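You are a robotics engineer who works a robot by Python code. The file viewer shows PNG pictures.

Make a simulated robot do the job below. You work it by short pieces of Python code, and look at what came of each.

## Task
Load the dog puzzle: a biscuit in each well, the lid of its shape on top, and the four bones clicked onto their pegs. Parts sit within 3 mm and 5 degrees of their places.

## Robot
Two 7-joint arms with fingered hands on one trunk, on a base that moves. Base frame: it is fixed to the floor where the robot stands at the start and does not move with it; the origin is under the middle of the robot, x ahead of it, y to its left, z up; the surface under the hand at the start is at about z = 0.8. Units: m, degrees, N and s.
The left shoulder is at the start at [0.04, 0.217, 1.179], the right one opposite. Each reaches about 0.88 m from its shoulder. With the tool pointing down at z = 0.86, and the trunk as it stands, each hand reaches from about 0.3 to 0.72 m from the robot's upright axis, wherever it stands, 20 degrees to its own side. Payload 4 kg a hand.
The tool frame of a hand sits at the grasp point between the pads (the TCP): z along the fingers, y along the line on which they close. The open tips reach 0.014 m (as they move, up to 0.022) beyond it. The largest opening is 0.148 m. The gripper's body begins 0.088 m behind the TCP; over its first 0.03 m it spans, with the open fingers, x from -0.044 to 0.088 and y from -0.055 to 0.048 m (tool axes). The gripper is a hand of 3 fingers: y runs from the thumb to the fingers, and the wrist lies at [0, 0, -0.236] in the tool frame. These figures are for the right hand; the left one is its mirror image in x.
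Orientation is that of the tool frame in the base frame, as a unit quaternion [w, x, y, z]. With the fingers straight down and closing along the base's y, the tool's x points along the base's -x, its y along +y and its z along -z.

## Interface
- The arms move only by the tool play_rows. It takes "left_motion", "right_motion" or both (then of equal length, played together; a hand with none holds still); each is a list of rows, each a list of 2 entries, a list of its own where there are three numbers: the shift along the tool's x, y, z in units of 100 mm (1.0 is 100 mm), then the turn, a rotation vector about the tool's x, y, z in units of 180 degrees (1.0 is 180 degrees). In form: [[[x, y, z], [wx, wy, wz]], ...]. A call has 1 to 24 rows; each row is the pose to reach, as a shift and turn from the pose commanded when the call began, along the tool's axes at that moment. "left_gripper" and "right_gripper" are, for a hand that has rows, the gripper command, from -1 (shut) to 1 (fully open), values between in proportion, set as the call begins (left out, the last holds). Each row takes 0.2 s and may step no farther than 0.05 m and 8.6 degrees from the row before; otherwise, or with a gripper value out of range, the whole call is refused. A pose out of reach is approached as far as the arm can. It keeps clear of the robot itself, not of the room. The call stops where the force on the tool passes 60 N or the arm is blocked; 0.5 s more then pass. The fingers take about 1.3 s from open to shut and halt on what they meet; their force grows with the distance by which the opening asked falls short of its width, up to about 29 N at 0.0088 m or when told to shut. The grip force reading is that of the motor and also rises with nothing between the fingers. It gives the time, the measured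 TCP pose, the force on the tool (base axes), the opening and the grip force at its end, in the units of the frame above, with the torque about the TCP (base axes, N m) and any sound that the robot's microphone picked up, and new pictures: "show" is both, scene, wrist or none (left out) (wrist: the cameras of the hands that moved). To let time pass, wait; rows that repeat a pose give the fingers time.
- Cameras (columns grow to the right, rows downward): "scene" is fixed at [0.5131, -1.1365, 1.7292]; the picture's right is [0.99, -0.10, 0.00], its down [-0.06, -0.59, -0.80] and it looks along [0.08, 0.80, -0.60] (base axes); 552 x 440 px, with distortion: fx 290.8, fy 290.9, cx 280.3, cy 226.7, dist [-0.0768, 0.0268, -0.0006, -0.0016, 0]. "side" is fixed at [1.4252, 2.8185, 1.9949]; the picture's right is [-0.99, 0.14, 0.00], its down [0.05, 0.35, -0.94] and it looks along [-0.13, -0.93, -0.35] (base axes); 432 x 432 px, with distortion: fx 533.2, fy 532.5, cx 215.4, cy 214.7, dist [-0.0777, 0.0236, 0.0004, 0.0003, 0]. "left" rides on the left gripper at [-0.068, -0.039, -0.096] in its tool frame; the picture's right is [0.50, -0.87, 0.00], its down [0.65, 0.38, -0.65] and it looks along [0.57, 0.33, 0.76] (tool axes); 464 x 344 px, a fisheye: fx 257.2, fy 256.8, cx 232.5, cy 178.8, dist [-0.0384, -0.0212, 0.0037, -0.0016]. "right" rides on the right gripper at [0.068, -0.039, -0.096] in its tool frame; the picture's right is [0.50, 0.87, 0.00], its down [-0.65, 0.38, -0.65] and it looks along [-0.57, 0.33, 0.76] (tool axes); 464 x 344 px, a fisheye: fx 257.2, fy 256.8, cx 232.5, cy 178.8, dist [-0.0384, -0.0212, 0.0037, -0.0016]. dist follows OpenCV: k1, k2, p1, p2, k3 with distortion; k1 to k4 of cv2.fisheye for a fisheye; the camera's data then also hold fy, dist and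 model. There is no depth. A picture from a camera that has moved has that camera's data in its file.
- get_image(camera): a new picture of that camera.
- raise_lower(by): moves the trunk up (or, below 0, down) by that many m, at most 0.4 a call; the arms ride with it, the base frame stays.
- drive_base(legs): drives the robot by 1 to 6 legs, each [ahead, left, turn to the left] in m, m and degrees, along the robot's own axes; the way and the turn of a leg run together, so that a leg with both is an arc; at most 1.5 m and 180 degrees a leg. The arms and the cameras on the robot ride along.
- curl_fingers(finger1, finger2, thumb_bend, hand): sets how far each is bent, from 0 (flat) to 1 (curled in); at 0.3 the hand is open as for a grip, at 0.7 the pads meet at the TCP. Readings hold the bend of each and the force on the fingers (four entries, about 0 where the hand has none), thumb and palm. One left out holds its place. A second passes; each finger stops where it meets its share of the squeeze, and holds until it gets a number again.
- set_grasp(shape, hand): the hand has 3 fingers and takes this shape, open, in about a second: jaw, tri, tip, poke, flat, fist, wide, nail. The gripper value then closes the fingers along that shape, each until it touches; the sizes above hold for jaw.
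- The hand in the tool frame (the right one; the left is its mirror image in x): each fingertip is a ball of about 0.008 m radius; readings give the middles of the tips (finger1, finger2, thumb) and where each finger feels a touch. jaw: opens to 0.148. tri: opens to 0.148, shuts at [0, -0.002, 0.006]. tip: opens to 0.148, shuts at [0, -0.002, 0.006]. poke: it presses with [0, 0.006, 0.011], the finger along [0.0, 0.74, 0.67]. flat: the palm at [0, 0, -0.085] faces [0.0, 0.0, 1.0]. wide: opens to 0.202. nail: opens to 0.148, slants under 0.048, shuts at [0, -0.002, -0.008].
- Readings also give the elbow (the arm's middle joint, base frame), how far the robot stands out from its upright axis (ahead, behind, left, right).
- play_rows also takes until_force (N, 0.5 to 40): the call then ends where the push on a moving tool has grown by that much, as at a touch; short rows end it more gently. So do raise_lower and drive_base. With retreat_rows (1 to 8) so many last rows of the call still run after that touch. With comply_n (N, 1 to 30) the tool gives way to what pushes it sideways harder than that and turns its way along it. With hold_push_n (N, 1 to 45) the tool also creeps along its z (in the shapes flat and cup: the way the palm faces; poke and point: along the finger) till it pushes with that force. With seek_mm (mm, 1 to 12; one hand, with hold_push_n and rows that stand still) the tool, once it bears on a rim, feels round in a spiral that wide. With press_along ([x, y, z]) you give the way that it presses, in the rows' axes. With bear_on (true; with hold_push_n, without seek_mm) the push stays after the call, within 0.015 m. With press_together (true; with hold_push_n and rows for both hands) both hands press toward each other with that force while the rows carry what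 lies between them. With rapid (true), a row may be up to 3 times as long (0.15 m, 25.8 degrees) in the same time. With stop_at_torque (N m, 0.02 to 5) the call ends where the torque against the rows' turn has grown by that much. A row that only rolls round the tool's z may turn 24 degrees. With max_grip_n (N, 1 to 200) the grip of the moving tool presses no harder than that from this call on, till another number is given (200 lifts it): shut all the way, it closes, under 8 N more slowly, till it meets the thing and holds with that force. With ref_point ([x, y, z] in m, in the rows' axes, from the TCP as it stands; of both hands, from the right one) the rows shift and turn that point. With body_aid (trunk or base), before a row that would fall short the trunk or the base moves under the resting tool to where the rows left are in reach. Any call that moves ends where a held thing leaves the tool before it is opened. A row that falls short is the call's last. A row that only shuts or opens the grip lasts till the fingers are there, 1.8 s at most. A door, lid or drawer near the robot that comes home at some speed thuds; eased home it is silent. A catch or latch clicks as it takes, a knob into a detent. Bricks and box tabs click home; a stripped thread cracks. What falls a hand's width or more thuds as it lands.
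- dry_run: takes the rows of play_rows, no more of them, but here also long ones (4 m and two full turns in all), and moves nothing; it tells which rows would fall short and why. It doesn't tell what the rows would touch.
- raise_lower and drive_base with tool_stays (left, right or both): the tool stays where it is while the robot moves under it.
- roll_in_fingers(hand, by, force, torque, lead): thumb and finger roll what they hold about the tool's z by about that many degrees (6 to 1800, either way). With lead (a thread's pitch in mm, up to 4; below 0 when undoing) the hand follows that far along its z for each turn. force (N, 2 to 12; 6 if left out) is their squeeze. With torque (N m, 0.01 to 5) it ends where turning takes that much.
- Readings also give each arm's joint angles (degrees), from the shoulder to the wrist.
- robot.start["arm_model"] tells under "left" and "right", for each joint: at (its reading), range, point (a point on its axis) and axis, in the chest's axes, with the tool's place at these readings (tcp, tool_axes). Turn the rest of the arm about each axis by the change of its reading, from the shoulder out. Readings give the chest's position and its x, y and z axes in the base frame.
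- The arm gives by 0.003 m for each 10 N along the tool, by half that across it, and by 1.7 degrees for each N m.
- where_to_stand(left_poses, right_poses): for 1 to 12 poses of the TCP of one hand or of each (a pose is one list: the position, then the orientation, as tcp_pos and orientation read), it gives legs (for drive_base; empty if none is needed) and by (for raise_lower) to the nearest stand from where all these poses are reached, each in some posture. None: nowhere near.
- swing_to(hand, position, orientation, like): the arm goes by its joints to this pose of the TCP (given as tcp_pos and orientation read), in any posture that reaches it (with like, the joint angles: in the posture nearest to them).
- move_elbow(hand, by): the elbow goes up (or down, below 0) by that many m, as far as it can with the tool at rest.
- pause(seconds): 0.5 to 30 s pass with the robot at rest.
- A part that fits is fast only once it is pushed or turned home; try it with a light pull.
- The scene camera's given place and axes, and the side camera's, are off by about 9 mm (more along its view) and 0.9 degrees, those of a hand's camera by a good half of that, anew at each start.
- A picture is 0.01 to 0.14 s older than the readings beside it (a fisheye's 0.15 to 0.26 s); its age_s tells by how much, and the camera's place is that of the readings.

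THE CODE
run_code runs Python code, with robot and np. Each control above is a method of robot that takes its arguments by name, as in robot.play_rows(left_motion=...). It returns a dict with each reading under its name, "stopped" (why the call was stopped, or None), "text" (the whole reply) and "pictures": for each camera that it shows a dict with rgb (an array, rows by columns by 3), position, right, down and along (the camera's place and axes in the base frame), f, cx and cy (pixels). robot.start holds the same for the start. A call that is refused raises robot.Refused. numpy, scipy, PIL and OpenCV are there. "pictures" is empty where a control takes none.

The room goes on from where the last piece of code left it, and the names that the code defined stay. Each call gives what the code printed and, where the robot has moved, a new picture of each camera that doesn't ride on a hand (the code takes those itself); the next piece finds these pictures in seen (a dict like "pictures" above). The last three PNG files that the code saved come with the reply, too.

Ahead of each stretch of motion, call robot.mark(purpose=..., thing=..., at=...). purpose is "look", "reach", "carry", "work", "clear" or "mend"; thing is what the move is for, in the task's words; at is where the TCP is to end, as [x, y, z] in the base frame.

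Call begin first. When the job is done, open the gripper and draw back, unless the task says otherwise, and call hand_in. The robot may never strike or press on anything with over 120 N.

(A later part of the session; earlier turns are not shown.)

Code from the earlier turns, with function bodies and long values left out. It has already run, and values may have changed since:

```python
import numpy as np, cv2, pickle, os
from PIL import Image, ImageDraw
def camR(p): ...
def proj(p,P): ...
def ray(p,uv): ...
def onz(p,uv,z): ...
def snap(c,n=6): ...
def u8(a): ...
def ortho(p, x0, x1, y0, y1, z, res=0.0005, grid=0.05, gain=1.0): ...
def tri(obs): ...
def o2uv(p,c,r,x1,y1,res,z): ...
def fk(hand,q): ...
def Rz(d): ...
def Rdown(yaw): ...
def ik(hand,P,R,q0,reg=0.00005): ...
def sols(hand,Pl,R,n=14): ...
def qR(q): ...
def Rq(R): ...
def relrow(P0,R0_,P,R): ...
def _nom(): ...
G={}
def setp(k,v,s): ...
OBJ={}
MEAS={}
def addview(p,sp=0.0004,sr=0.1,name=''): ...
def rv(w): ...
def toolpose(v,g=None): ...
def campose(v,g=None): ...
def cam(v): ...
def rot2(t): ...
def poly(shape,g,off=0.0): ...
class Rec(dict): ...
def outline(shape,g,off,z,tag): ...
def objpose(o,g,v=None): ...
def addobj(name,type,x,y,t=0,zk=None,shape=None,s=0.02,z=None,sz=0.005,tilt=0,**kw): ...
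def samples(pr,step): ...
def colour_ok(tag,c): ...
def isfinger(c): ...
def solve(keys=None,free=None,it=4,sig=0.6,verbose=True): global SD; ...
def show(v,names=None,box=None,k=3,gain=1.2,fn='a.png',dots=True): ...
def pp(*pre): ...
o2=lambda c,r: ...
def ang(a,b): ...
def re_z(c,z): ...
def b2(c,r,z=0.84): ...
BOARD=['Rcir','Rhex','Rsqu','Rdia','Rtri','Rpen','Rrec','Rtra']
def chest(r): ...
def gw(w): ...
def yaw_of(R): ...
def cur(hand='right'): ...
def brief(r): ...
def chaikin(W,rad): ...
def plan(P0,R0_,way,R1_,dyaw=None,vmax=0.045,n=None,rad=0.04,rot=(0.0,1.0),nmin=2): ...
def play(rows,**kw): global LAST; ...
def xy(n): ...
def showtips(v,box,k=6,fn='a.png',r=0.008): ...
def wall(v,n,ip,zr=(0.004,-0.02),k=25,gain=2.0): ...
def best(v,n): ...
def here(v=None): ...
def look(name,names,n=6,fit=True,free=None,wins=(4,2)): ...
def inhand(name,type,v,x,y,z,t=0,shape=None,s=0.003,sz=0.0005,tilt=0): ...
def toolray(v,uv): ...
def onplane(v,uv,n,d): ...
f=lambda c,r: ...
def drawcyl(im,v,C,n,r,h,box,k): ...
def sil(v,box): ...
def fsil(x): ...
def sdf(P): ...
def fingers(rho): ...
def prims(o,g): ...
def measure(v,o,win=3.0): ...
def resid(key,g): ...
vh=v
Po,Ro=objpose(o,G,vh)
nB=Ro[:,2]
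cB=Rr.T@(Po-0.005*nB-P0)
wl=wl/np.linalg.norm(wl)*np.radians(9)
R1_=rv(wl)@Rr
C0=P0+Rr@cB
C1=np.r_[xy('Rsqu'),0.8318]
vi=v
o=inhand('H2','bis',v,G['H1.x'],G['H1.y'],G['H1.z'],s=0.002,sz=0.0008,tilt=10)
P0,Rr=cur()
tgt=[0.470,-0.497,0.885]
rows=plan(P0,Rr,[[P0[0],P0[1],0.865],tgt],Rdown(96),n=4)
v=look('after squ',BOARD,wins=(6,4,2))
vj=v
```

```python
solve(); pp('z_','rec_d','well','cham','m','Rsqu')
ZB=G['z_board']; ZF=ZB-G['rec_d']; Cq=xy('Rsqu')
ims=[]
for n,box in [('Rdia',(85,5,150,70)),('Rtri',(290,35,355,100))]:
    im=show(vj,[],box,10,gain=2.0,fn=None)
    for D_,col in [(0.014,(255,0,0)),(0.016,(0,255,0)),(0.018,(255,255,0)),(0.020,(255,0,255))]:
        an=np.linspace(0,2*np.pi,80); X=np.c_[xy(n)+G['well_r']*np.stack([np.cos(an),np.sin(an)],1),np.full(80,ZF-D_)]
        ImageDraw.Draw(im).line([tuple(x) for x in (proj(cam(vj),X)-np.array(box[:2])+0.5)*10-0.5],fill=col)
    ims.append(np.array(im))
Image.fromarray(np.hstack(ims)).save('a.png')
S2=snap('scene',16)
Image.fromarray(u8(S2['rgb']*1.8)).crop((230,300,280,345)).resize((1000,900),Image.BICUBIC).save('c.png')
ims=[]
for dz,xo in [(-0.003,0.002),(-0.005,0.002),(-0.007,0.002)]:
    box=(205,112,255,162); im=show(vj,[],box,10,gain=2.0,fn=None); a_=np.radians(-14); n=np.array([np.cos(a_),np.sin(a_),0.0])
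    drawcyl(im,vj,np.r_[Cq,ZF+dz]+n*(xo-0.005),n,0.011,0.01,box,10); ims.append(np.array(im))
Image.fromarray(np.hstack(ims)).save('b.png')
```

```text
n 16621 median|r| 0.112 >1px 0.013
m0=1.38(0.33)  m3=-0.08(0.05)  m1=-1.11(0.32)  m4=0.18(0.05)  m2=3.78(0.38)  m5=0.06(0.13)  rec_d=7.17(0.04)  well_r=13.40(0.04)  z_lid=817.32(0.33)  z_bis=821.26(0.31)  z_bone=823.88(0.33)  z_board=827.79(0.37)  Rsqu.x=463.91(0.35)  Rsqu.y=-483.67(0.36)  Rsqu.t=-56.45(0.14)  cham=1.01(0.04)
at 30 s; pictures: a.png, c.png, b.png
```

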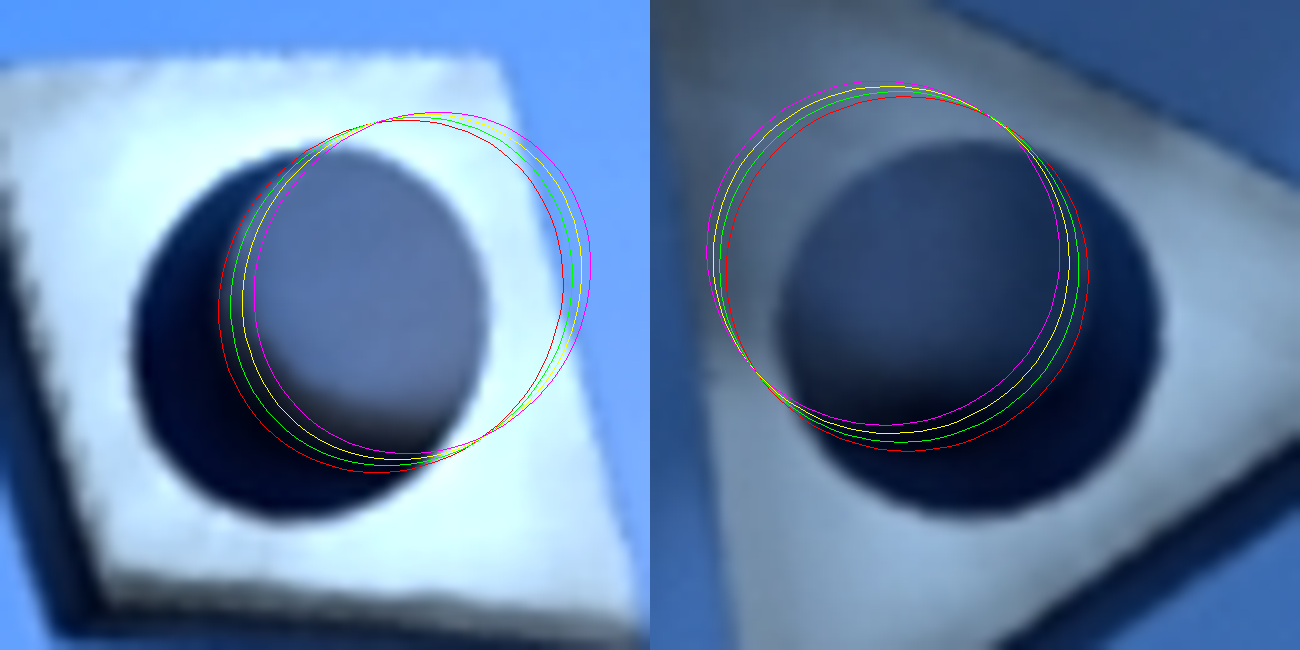

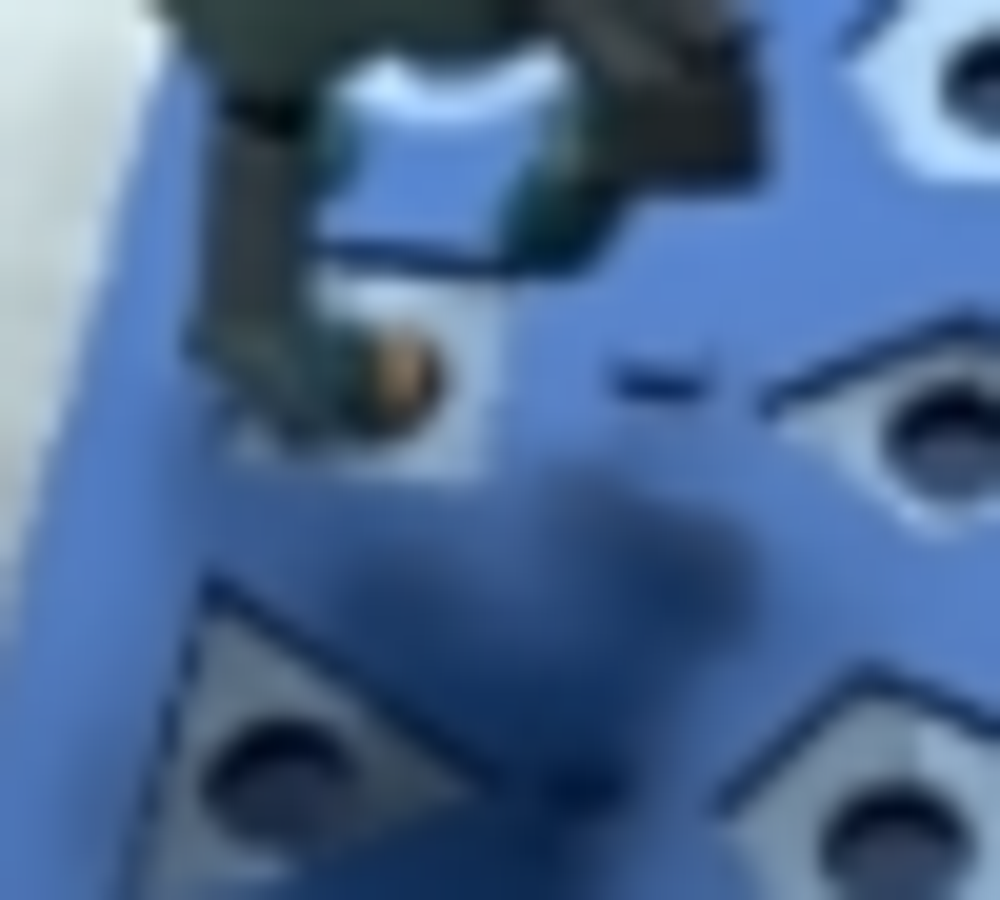

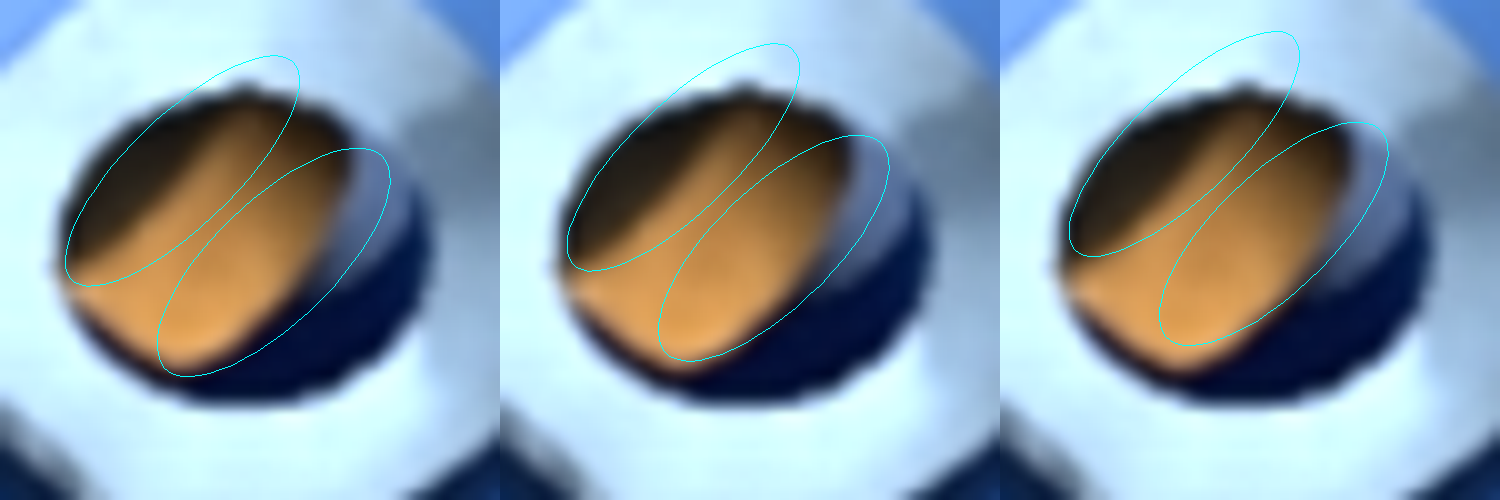

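```python
best_=None
box=(205,112,255,162); ims=[]
for adeg in (-14,-5,4):
    im=show(vj,[],box,10,gain=2.0,fn=None); a_=np.radians(adeg); n=np.array([np.cos(a_),np.sin(a_),0.0])
    drawcyl(im,vj,np.r_[Cq,ZF-0.0037]+n*(0.0027-0.005),n,0.011,0.01,box,10); ims.append(np.array(im))
Image.fromarray(np.hstack(ims)).save('b.png')
adeg=-4; ax=np.array([np.cos(np.radians(adeg)),np.sin(np.radians(adeg)),0])
RT=rv(np.cross([0,0,1.],ax)*np.radians(17))@Rdown(90+adeg)
th=np.array([0,-0.043,0.008])
tip0=np.r_[Cq,ZF+0.026]+ax*0.020
tgt=tip0-RT@th; print(tgt)
P0,Rr=here(vj)
rows=plan(P0,Rr,[tgt],RT,n=5); rows.append(rows[-1])
print(robot.dry_run(right_motion=rows)['text'])
robot.mark(purpose='mend',thing='biscuit',at=[float(x) for x in tgt])
r=play(rows,right_gripper=gw(0.07))
v=look('thumb ready',BOARD,wins=(6,4,2)); vk=v
P0,Rr=here(); T=v['tips']@Rr.T+P0; print('tips rel',((T-np.r_[Cq,ZF])@Rz(adeg)*1000).round(1))
show(v,BOARD,gain=1.6)
```

```text
[ 0.4451698  -0.48236069  0.86684256]
every row is in reach
right fingertips at the last pose, as now bent (base frame): [[0.43, -0.503, 0.866], [0.433, -0.459, 0.866], [0.467, -0.483, 0.855]]
stopped None; time_s 31.1; tcp_pos [0.4438, -0.4822, 0.867]; ft_force [-0.7, -0.9, 0.8]; moment [0.05, 0.0, -0.01]; width 0.0697; gripper_force 0.0; finger forces [0.0, 0.0, 0.1, 0.0, 0.0, 0.0]; fingertips [[0.0369, 0.0215, 0.0055], [-0.0369, 0.021, 0.0063], [-0.0004, -0.043, 0.0063]]; joint angles [6.3, 113.1, -50.9, 119.2, -92.8, 65.3, 11.9]; yaw 85.90 chest z 1.179
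   > right joints allow a turn about the tool's z of: [160.0, -180.0]
n 1186 median|r| 0.1 >1px 0.004
tips rel [[-41.  -37.4  48.7]
 [-40.5  36.4  47.7]
 [ 20.6  -0.3  29.1]]
at 31 s; pictures: scene, side, b.png, a.png
```

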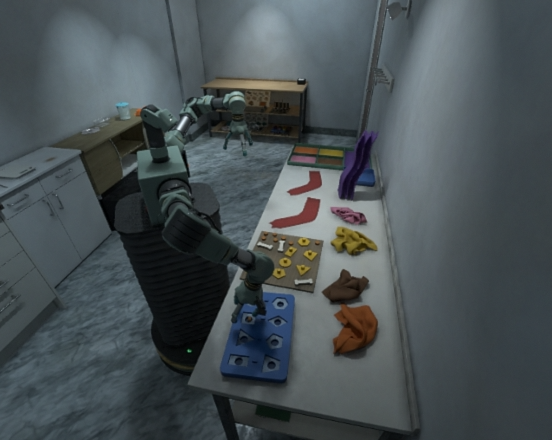

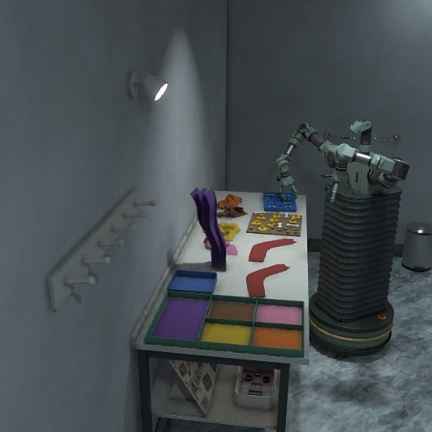

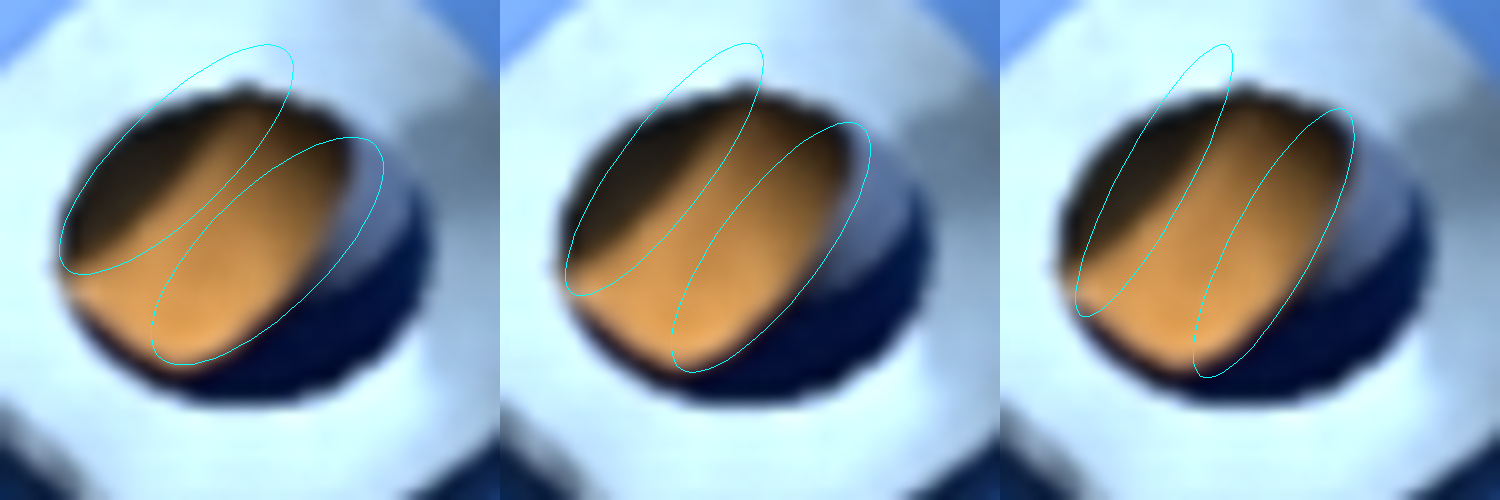

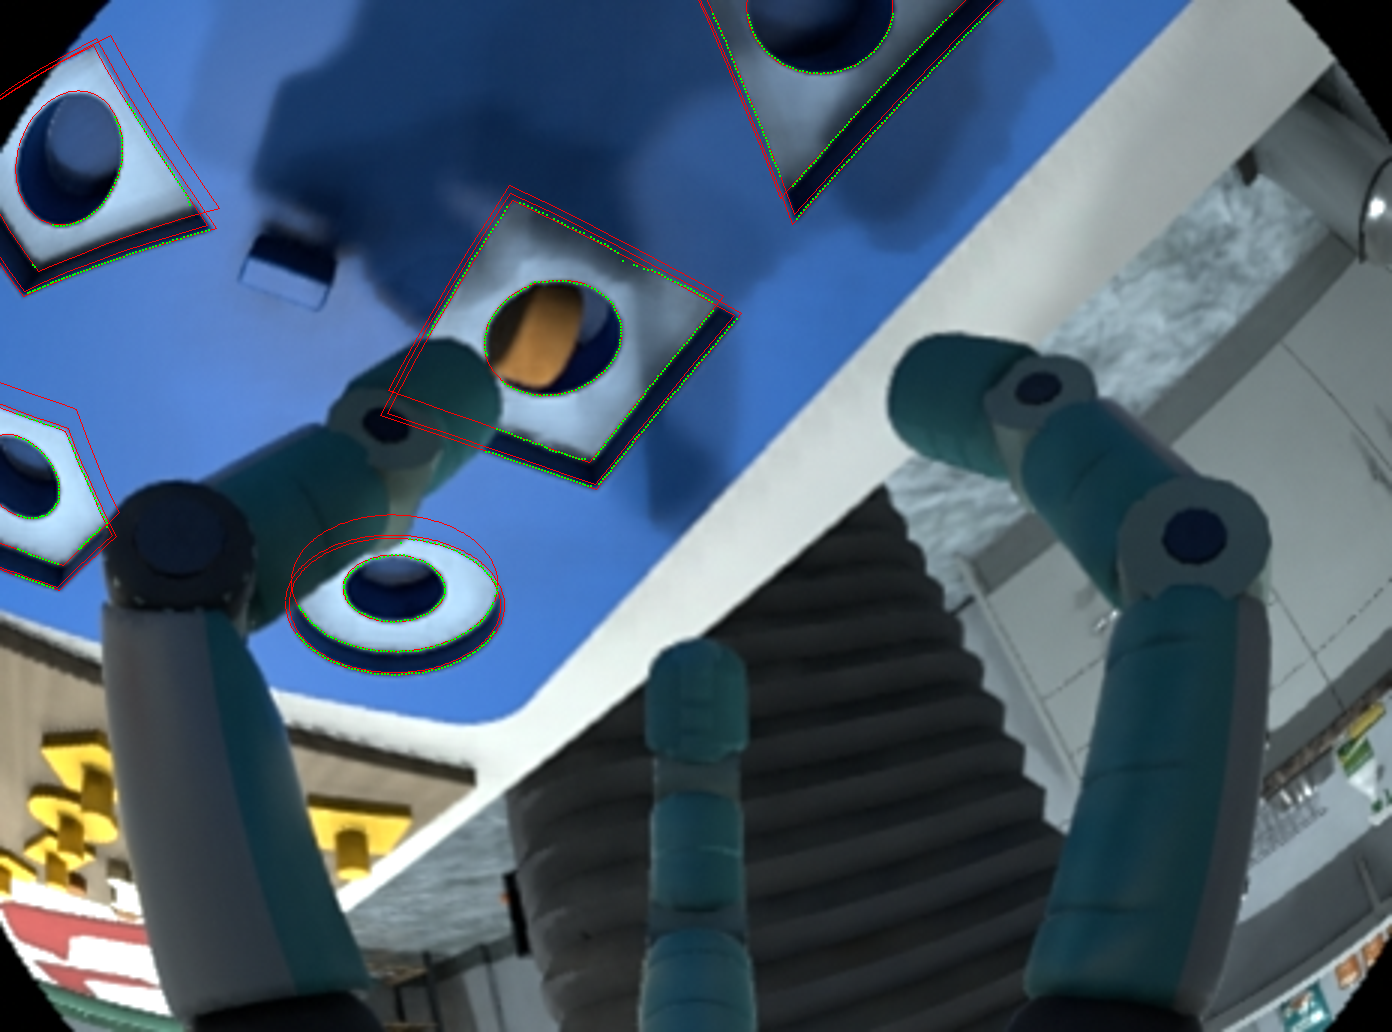

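```python
P0,Rr=here(vk); tip=P0+Rr@np.array([0,-0.043,0.0062])
def tiprow(x,z): return relrow(P0,Rr,P0+(np.r_[Cq,ZF+z/1000]+ax*x/1000-tip),Rr)
rows=[tiprow(*a) for a in [(20,25),(19.5,20.5),(18,16.5),(15.5,12.8),(12,11.3),(8,11.2),(4,11.5),(0,11.5),(-2.5,10.5),(-2.5,10.5)]]
r=play(rows,until_force=3)
v=look('swept',BOARD,wins=(6,4,2)); vl=v
P0,Rr=here(); T=v['tips']@Rr.T+P0; print('tips rel',((T-np.r_[Cq,ZF])@Rz(adeg)*1000).round(1))
show(v,['Rsqu'],(80,70,240,200),9,gain=2.2,dots=False)
```

```text
stopped stopped in row 10 (right hand): the force on the tool changed by as much as was asked; the commanded pose now lies on the row's line, as far along as the tool got; time_s 33.6; tcp_pos [0.4269, -0.4797, 0.8514]; ft_force [2.7, -0.4, 1.8]; moment [-0.01, -0.14, 0.01]; width 0.0697; gripper_force 0.0; finger forces [0.1, 0.0, 0.1, 0.0, 3.0, 0.0]; fingertips [[0.0369, 0.0215, 0.0055], [-0.0369, 0.021, 0.0063], [0.0008, -0.0443, 0.0057]]; joint angles [6.2, 112.5, -54.7, 121.6, -95.3, 60.4, 16.1]; yaw 85.90 chest z 1.179
   > right_touch: [-, -, [0.0001, -0.0398, 0.0121]]
   > right joints allow a turn about the tool's z of: [150.0, -180.0]
   > stopped in row 10 (right hand): the force on the tool changed by as much as was asked; the commanded pose now lies on the row's line, as far along as the tool got
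n 799 median|r| 0.115 >1px 0.028
tips rel [[-58.6 -35.8  32. ]
 [-58.5  38.   31. ]
 [  4.3   0.4  12.7]]
at 34 s; pictures: scene, side, a.png
```

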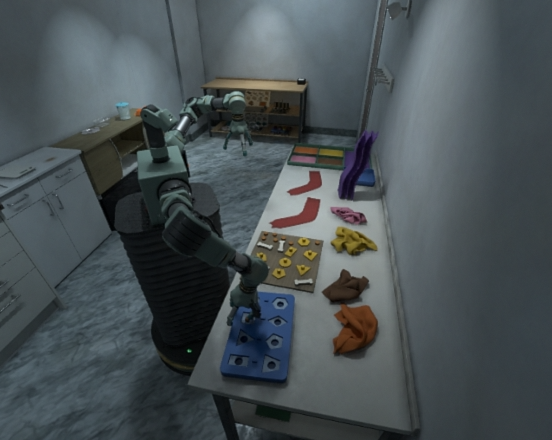

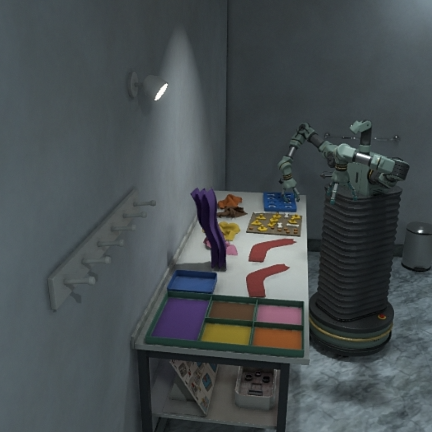

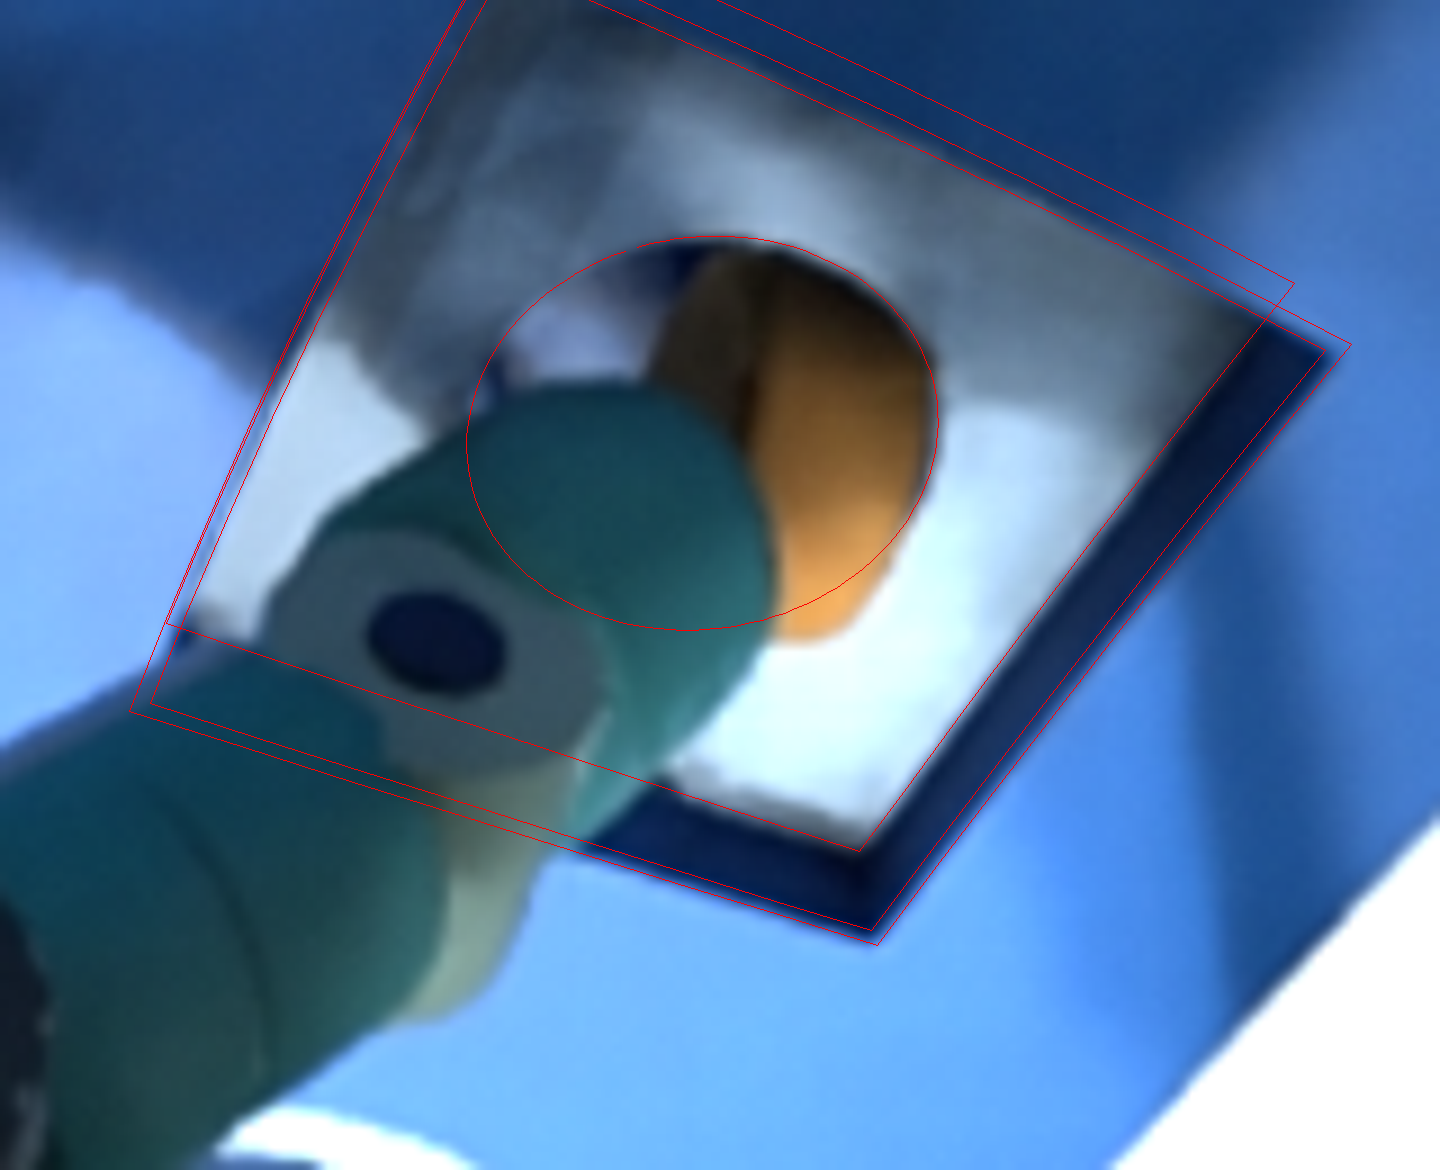

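```python
box=(120,85,200,155); ims=[]
for ph,xc,ad in [(15,-2.4,-4),(25,-1.8,-4),(38,-1.5,-4),(25,-1.8,8),(25,-1.8,-16),(15,-2.4,8)]:
    im=show(vl,[],box,7,gain=2.4,fn=None); p_=np.radians(ph); ax_=np.array([np.cos(np.radians(ad)),np.sin(np.radians(ad)),0]); n=ax_*np.cos(p_)+np.array([0,0,np.sin(p_)])
    C=np.r_[Cq,ZF-0.0147+0.011*np.cos(p_)+0.005*np.sin(p_)]+ax_*xc/1000
    drawcyl(im,vl,C-0.005*n,n,0.011,0.01,box,7); ims.append(np.array(im))
Image.fromarray(np.vstack([np.hstack(ims[:3]),np.hstack(ims[3:])])).save('a.png')
pp('v%d'%vl['id'],'v%d'%vk['id'])
show(vl,BOARD,gain=1.6,fn='b.png')
```

```text
v15_0=0.10(0.00)  v15_3=0.03(0.00)  v15_1=-0.86(0.00)  v15_4=-0.13(0.00)  v15_2=-0.17(0.00)  v15_5=-0.12(0.00)  v16_0=0.27(0.05)  v16_3=0.02(0.04)  v16_1=-0.14(0.04)  v16_4=0.06(0.07)  v16_2=0.02(0.08)  v16_5=0.07(0.03)
at 34 s; pictures: a.png, b.png
```

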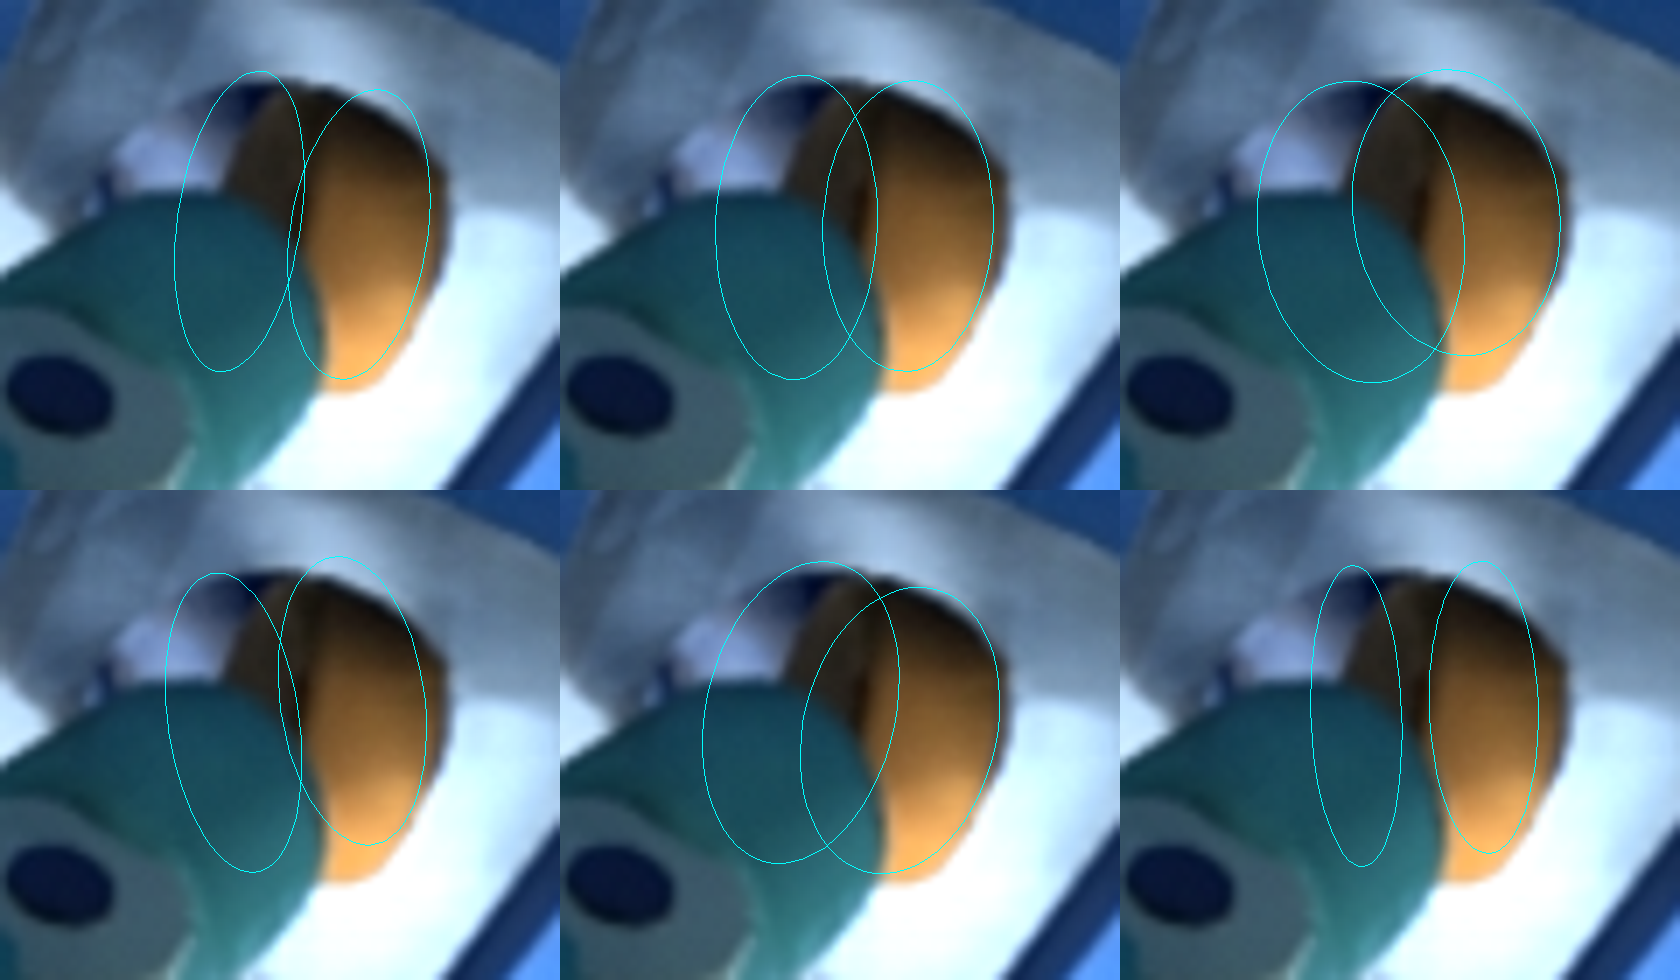

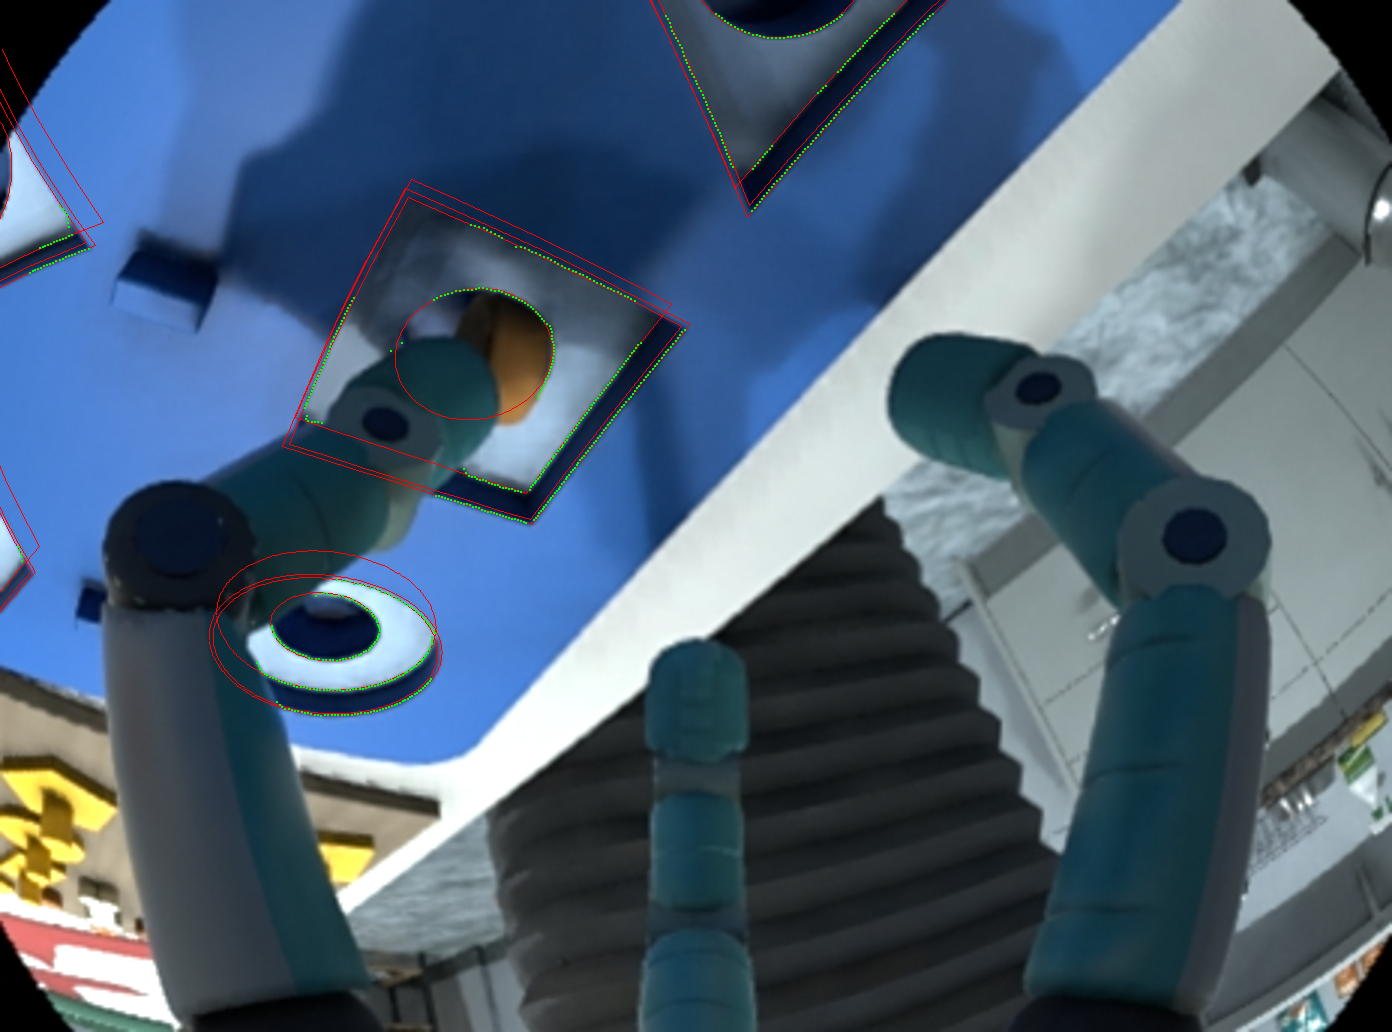

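```python
P0,Rr=here(vl)
def drow(dx,dz): return relrow(P0,Rr,P0+ax*dx/1000+[0,0,dz/1000],Rr)
rows=[drow(*a) for a in [(-0.8,1.4),(-2.5,2.3),(-4.5,2.3),(-6.5,1.4),(-7.5,0.2),(-7.5,0.2),(-7.5,0.2)]]
r=play(rows,until_force=3)
v=look('swept2',BOARD,wins=(6,4,2)); vl=v
P0,Rr=here(); T=v['tips']@Rr.T+P0; print('tips rel',((T-np.r_[Cq,ZF])@Rz(adeg)*1000).round(1))
show(v,['Rsqu'],(70,70,230,200),9,gain=2.2,dots=False)
```

```text
stopped None; time_s 35.3; tcp_pos [0.4181, -0.4802, 0.8507]; ft_force [0.2, -0.7, -0.1]; moment [0.01, -0.01, 0.01]; width 0.0695; gripper_force 0.0; finger forces [0.1, 0.0, 0.0, 0.0, 0.1, 0.0]; fingertips [[0.0369, 0.0215, 0.0055], [-0.0369, 0.021, 0.0063], [0.0005, -0.0423, 0.0055]]; joint angles [6.4, 113.1, -56.1, 122.7, -95.4, 59.1, 16.8]; yaw 85.98 chest z 1.179
   > left_mean force: [0.07, -0.23, 0.41]
   > right_mean force: [0.06, 0.59, 0.17]
   > right joints allow a turn about the tool's z of: [150.0, -190.0]
n 575 median|r| 0.083 >1px 0.012
tips rel [[-66.8 -36.2  32.6]
 [-66.7  37.6  31.5]
 [ -5.9   0.2  13.8]]
at 35 s; pictures: scene, side, a.png
```

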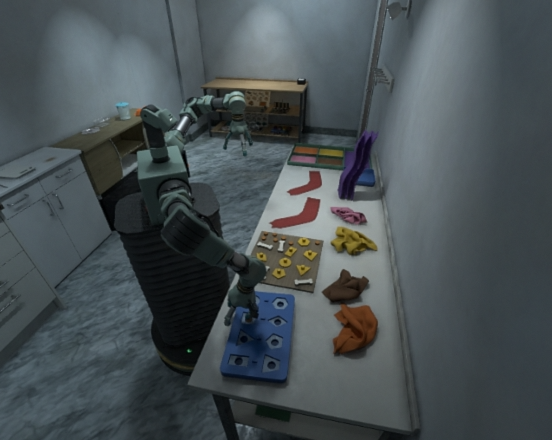

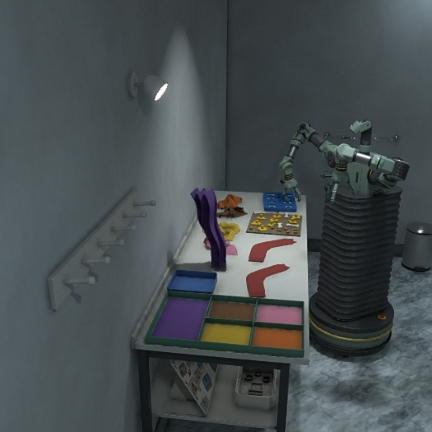

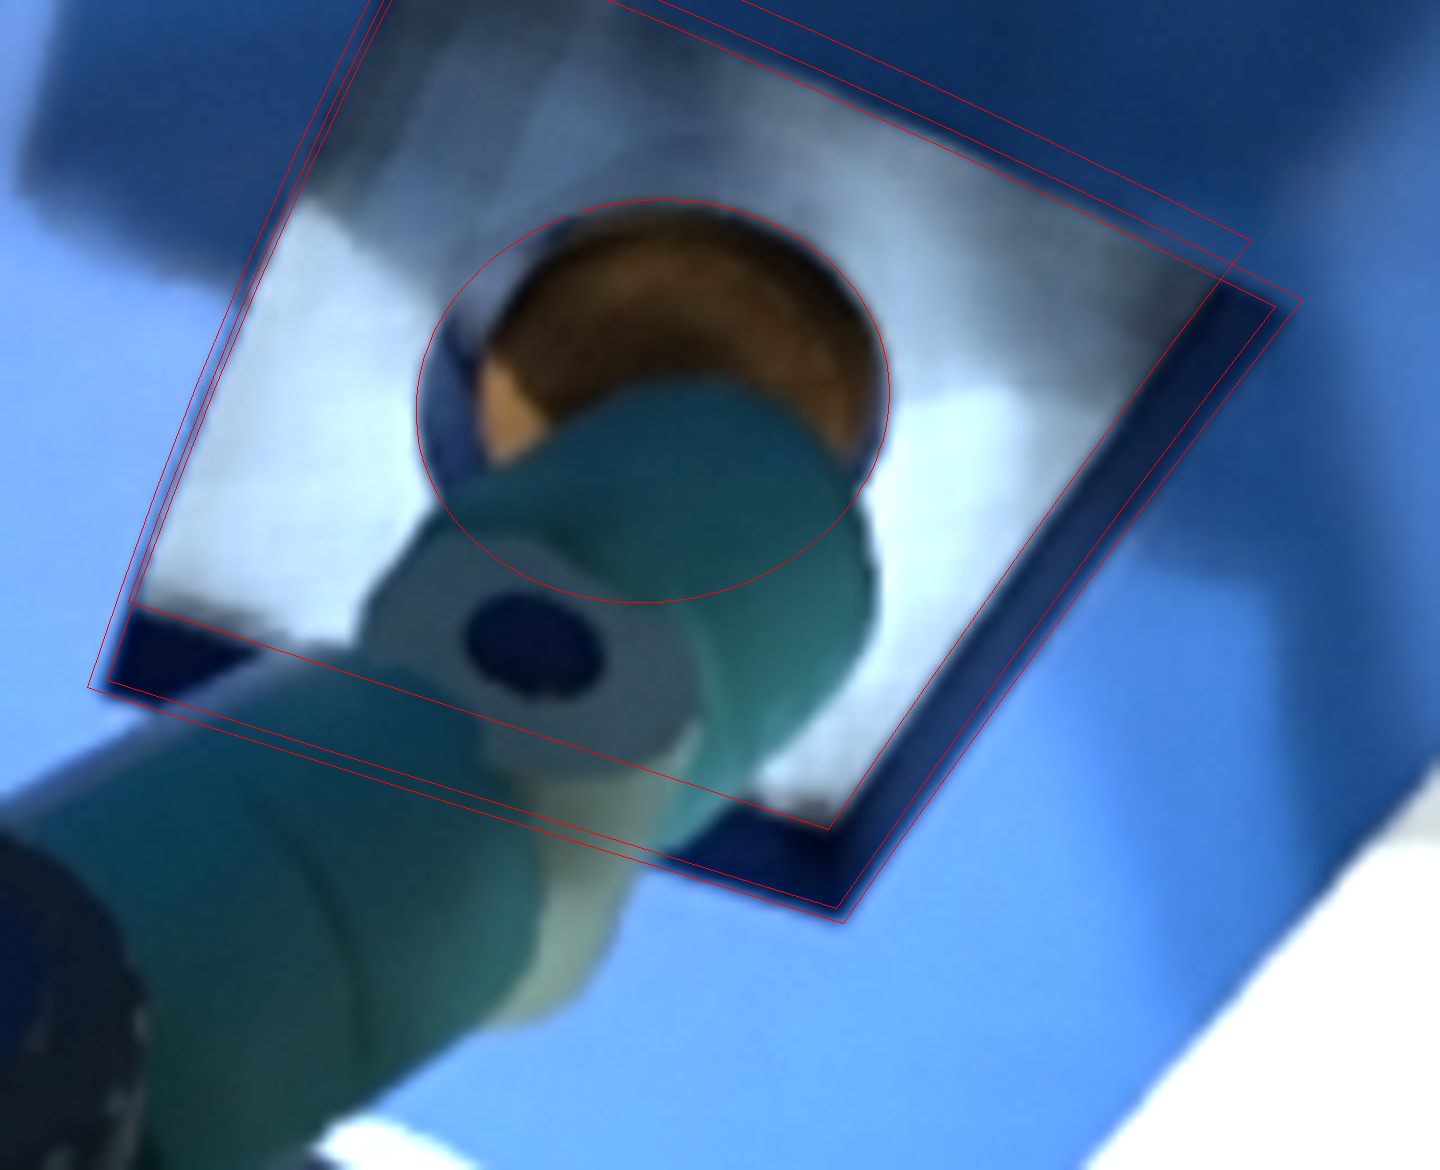

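```python
box=(105,80,185,150); ims=[]
for ph,xc,yc in [(90,-2,0),(90,-2,2),(75,-1.5,0),(75,-1.5,1.5),(60,-1.3,0),(60,-1.3,1)]:
    im=show(vl,[],box,7,gain=2.6,fn=None); p_=np.radians(ph); n=ax*np.cos(p_)+np.array([0,0,np.sin(p_)])
    C=np.r_[Cq,ZF-0.0147+0.011*np.cos(p_)+0.005*np.sin(p_)]+ax*xc/1000+np.cross([0,0,1],ax)*yc/1000
    drawcyl(im,vl,C+0.005*n,n,0.0107,0.0,box,7); ims.append(np.array(im))
Image.fromarray(np.vstack([np.hstack(ims[0::2]),np.hstack(ims[1::2])])).save('a.png')
```

```text
at 35 s; pictures: a.png
```

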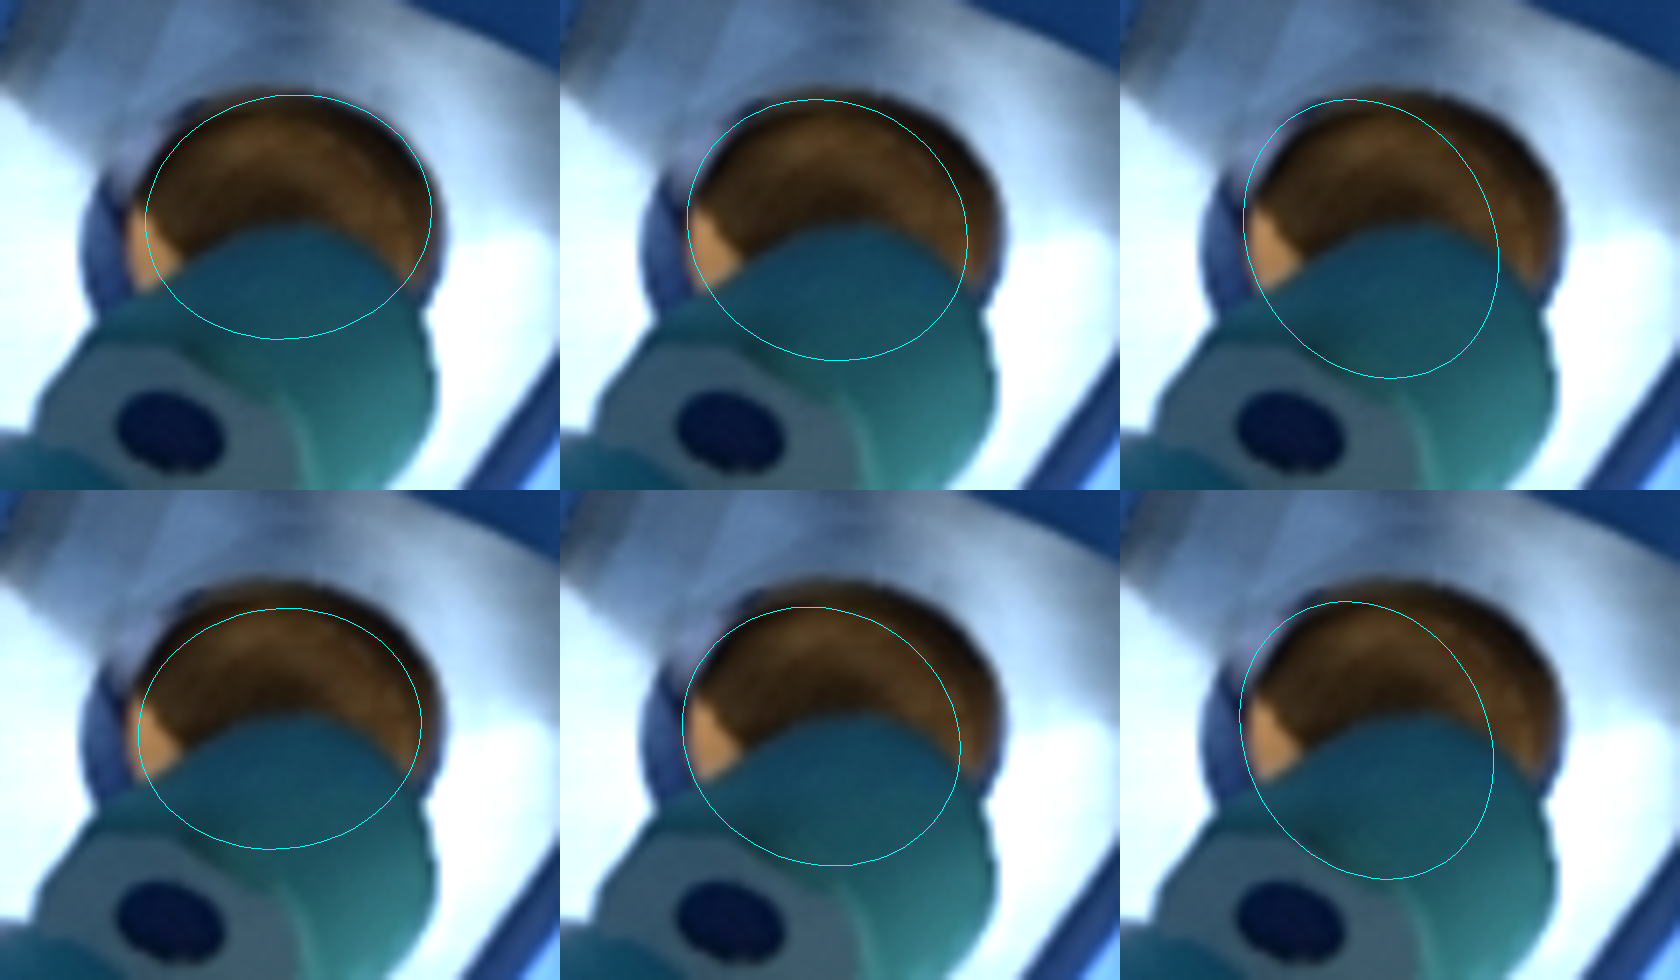

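```python
P0,Rr=here(vl)
tgt=[0.475,-0.475,0.895]
robot.mark(purpose='clear',thing='biscuit',at=tgt)
rows=plan(P0,Rr,[[P0[0]+0.005,P0[1],0.885],tgt],Rdown(86),n=5,rot=(0.1,1)); rows.append(rows[-1])
r=play(rows)
v=look('after fix',BOARD,wins=(6,4,2)); vm=v
def inwell(n,v,name=None):
    name=name or 'W'+n[1:]
    if name not in OBJ: addobj(name,'bis',*xy(n),0,None,s=0.002,z=G['z_board']-G['rec_d']-0.004,sz=0.002,tilt=10)
    for win in (5,3,2):
        if measure(v,OBJ[name],win): solve([k for k in MEAS if k[1]==name],free=lambda u:u.startswith(name),verbose=False)
    print(name,'offset mm',((xy(name)-xy(n))*1000).round(1),'top below floor',round((G['z_board']-G['rec_d']-G[name+'.z'])*1000,1),'tilt',np.degrees([G[name+'.rx'],G[name+'.ry']]).round(1))
inwell('Rsqu',v)
c=proj(cam(v),np.r_[xy('Rsqu'),ZF]).astype(int)
show(v,['Wsqu'],(c[0]-45,c[1]-40,c[0]+45,c[1]+40),10,gain=2.0)
P0,Rr=here()
rows=[relrow(P0,Rr,P,Rdown(y)) for P,y in [((0.55,-0.3,0.885),86),((0.58,-0.1,0.885),86),((0.56,0.03,0.83),86),((0.8,-0.07,0.83),86)]]
print(robot.dry_run(right_motion=rows)['text'])
```

```text
stopped None; time_s 36.9; tcp_pos [0.4734, -0.4743, 0.8938]; ft_force [-0.1, 0.6, -0.6]; moment [-0.02, -0.02, 0.01]; width 0.0695; gripper_force 0.0; finger forces [0.0, 0.0, 0.0, 0.0, 0.1, 0.1]; fingertips [[0.0369, 0.0215, 0.0055], [-0.0369, 0.021, 0.0063], [0.0005, -0.0423, 0.0055]]; joint angles [15.4, 120.2, -58.5, 128.9, -100.9, 47.6, 27.8]; yaw 86.11 chest z 1.179
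   > right joints allow a turn about the tool's z of: [150.0, -200.0]
n 1410 median|r| 0.106 >1px 0.0
Wsqu offset mm [0.4 0.3] top below floor 1.9 tilt [0.8 0.2]
every row is in reach
right fingertips at the last pose, as now bent (base frame): [[0.78, -0.106, 0.827], [0.786, -0.033, 0.826], [0.847, -0.074, 0.828]]
at 37 s; pictures: scene, side, a.png
```

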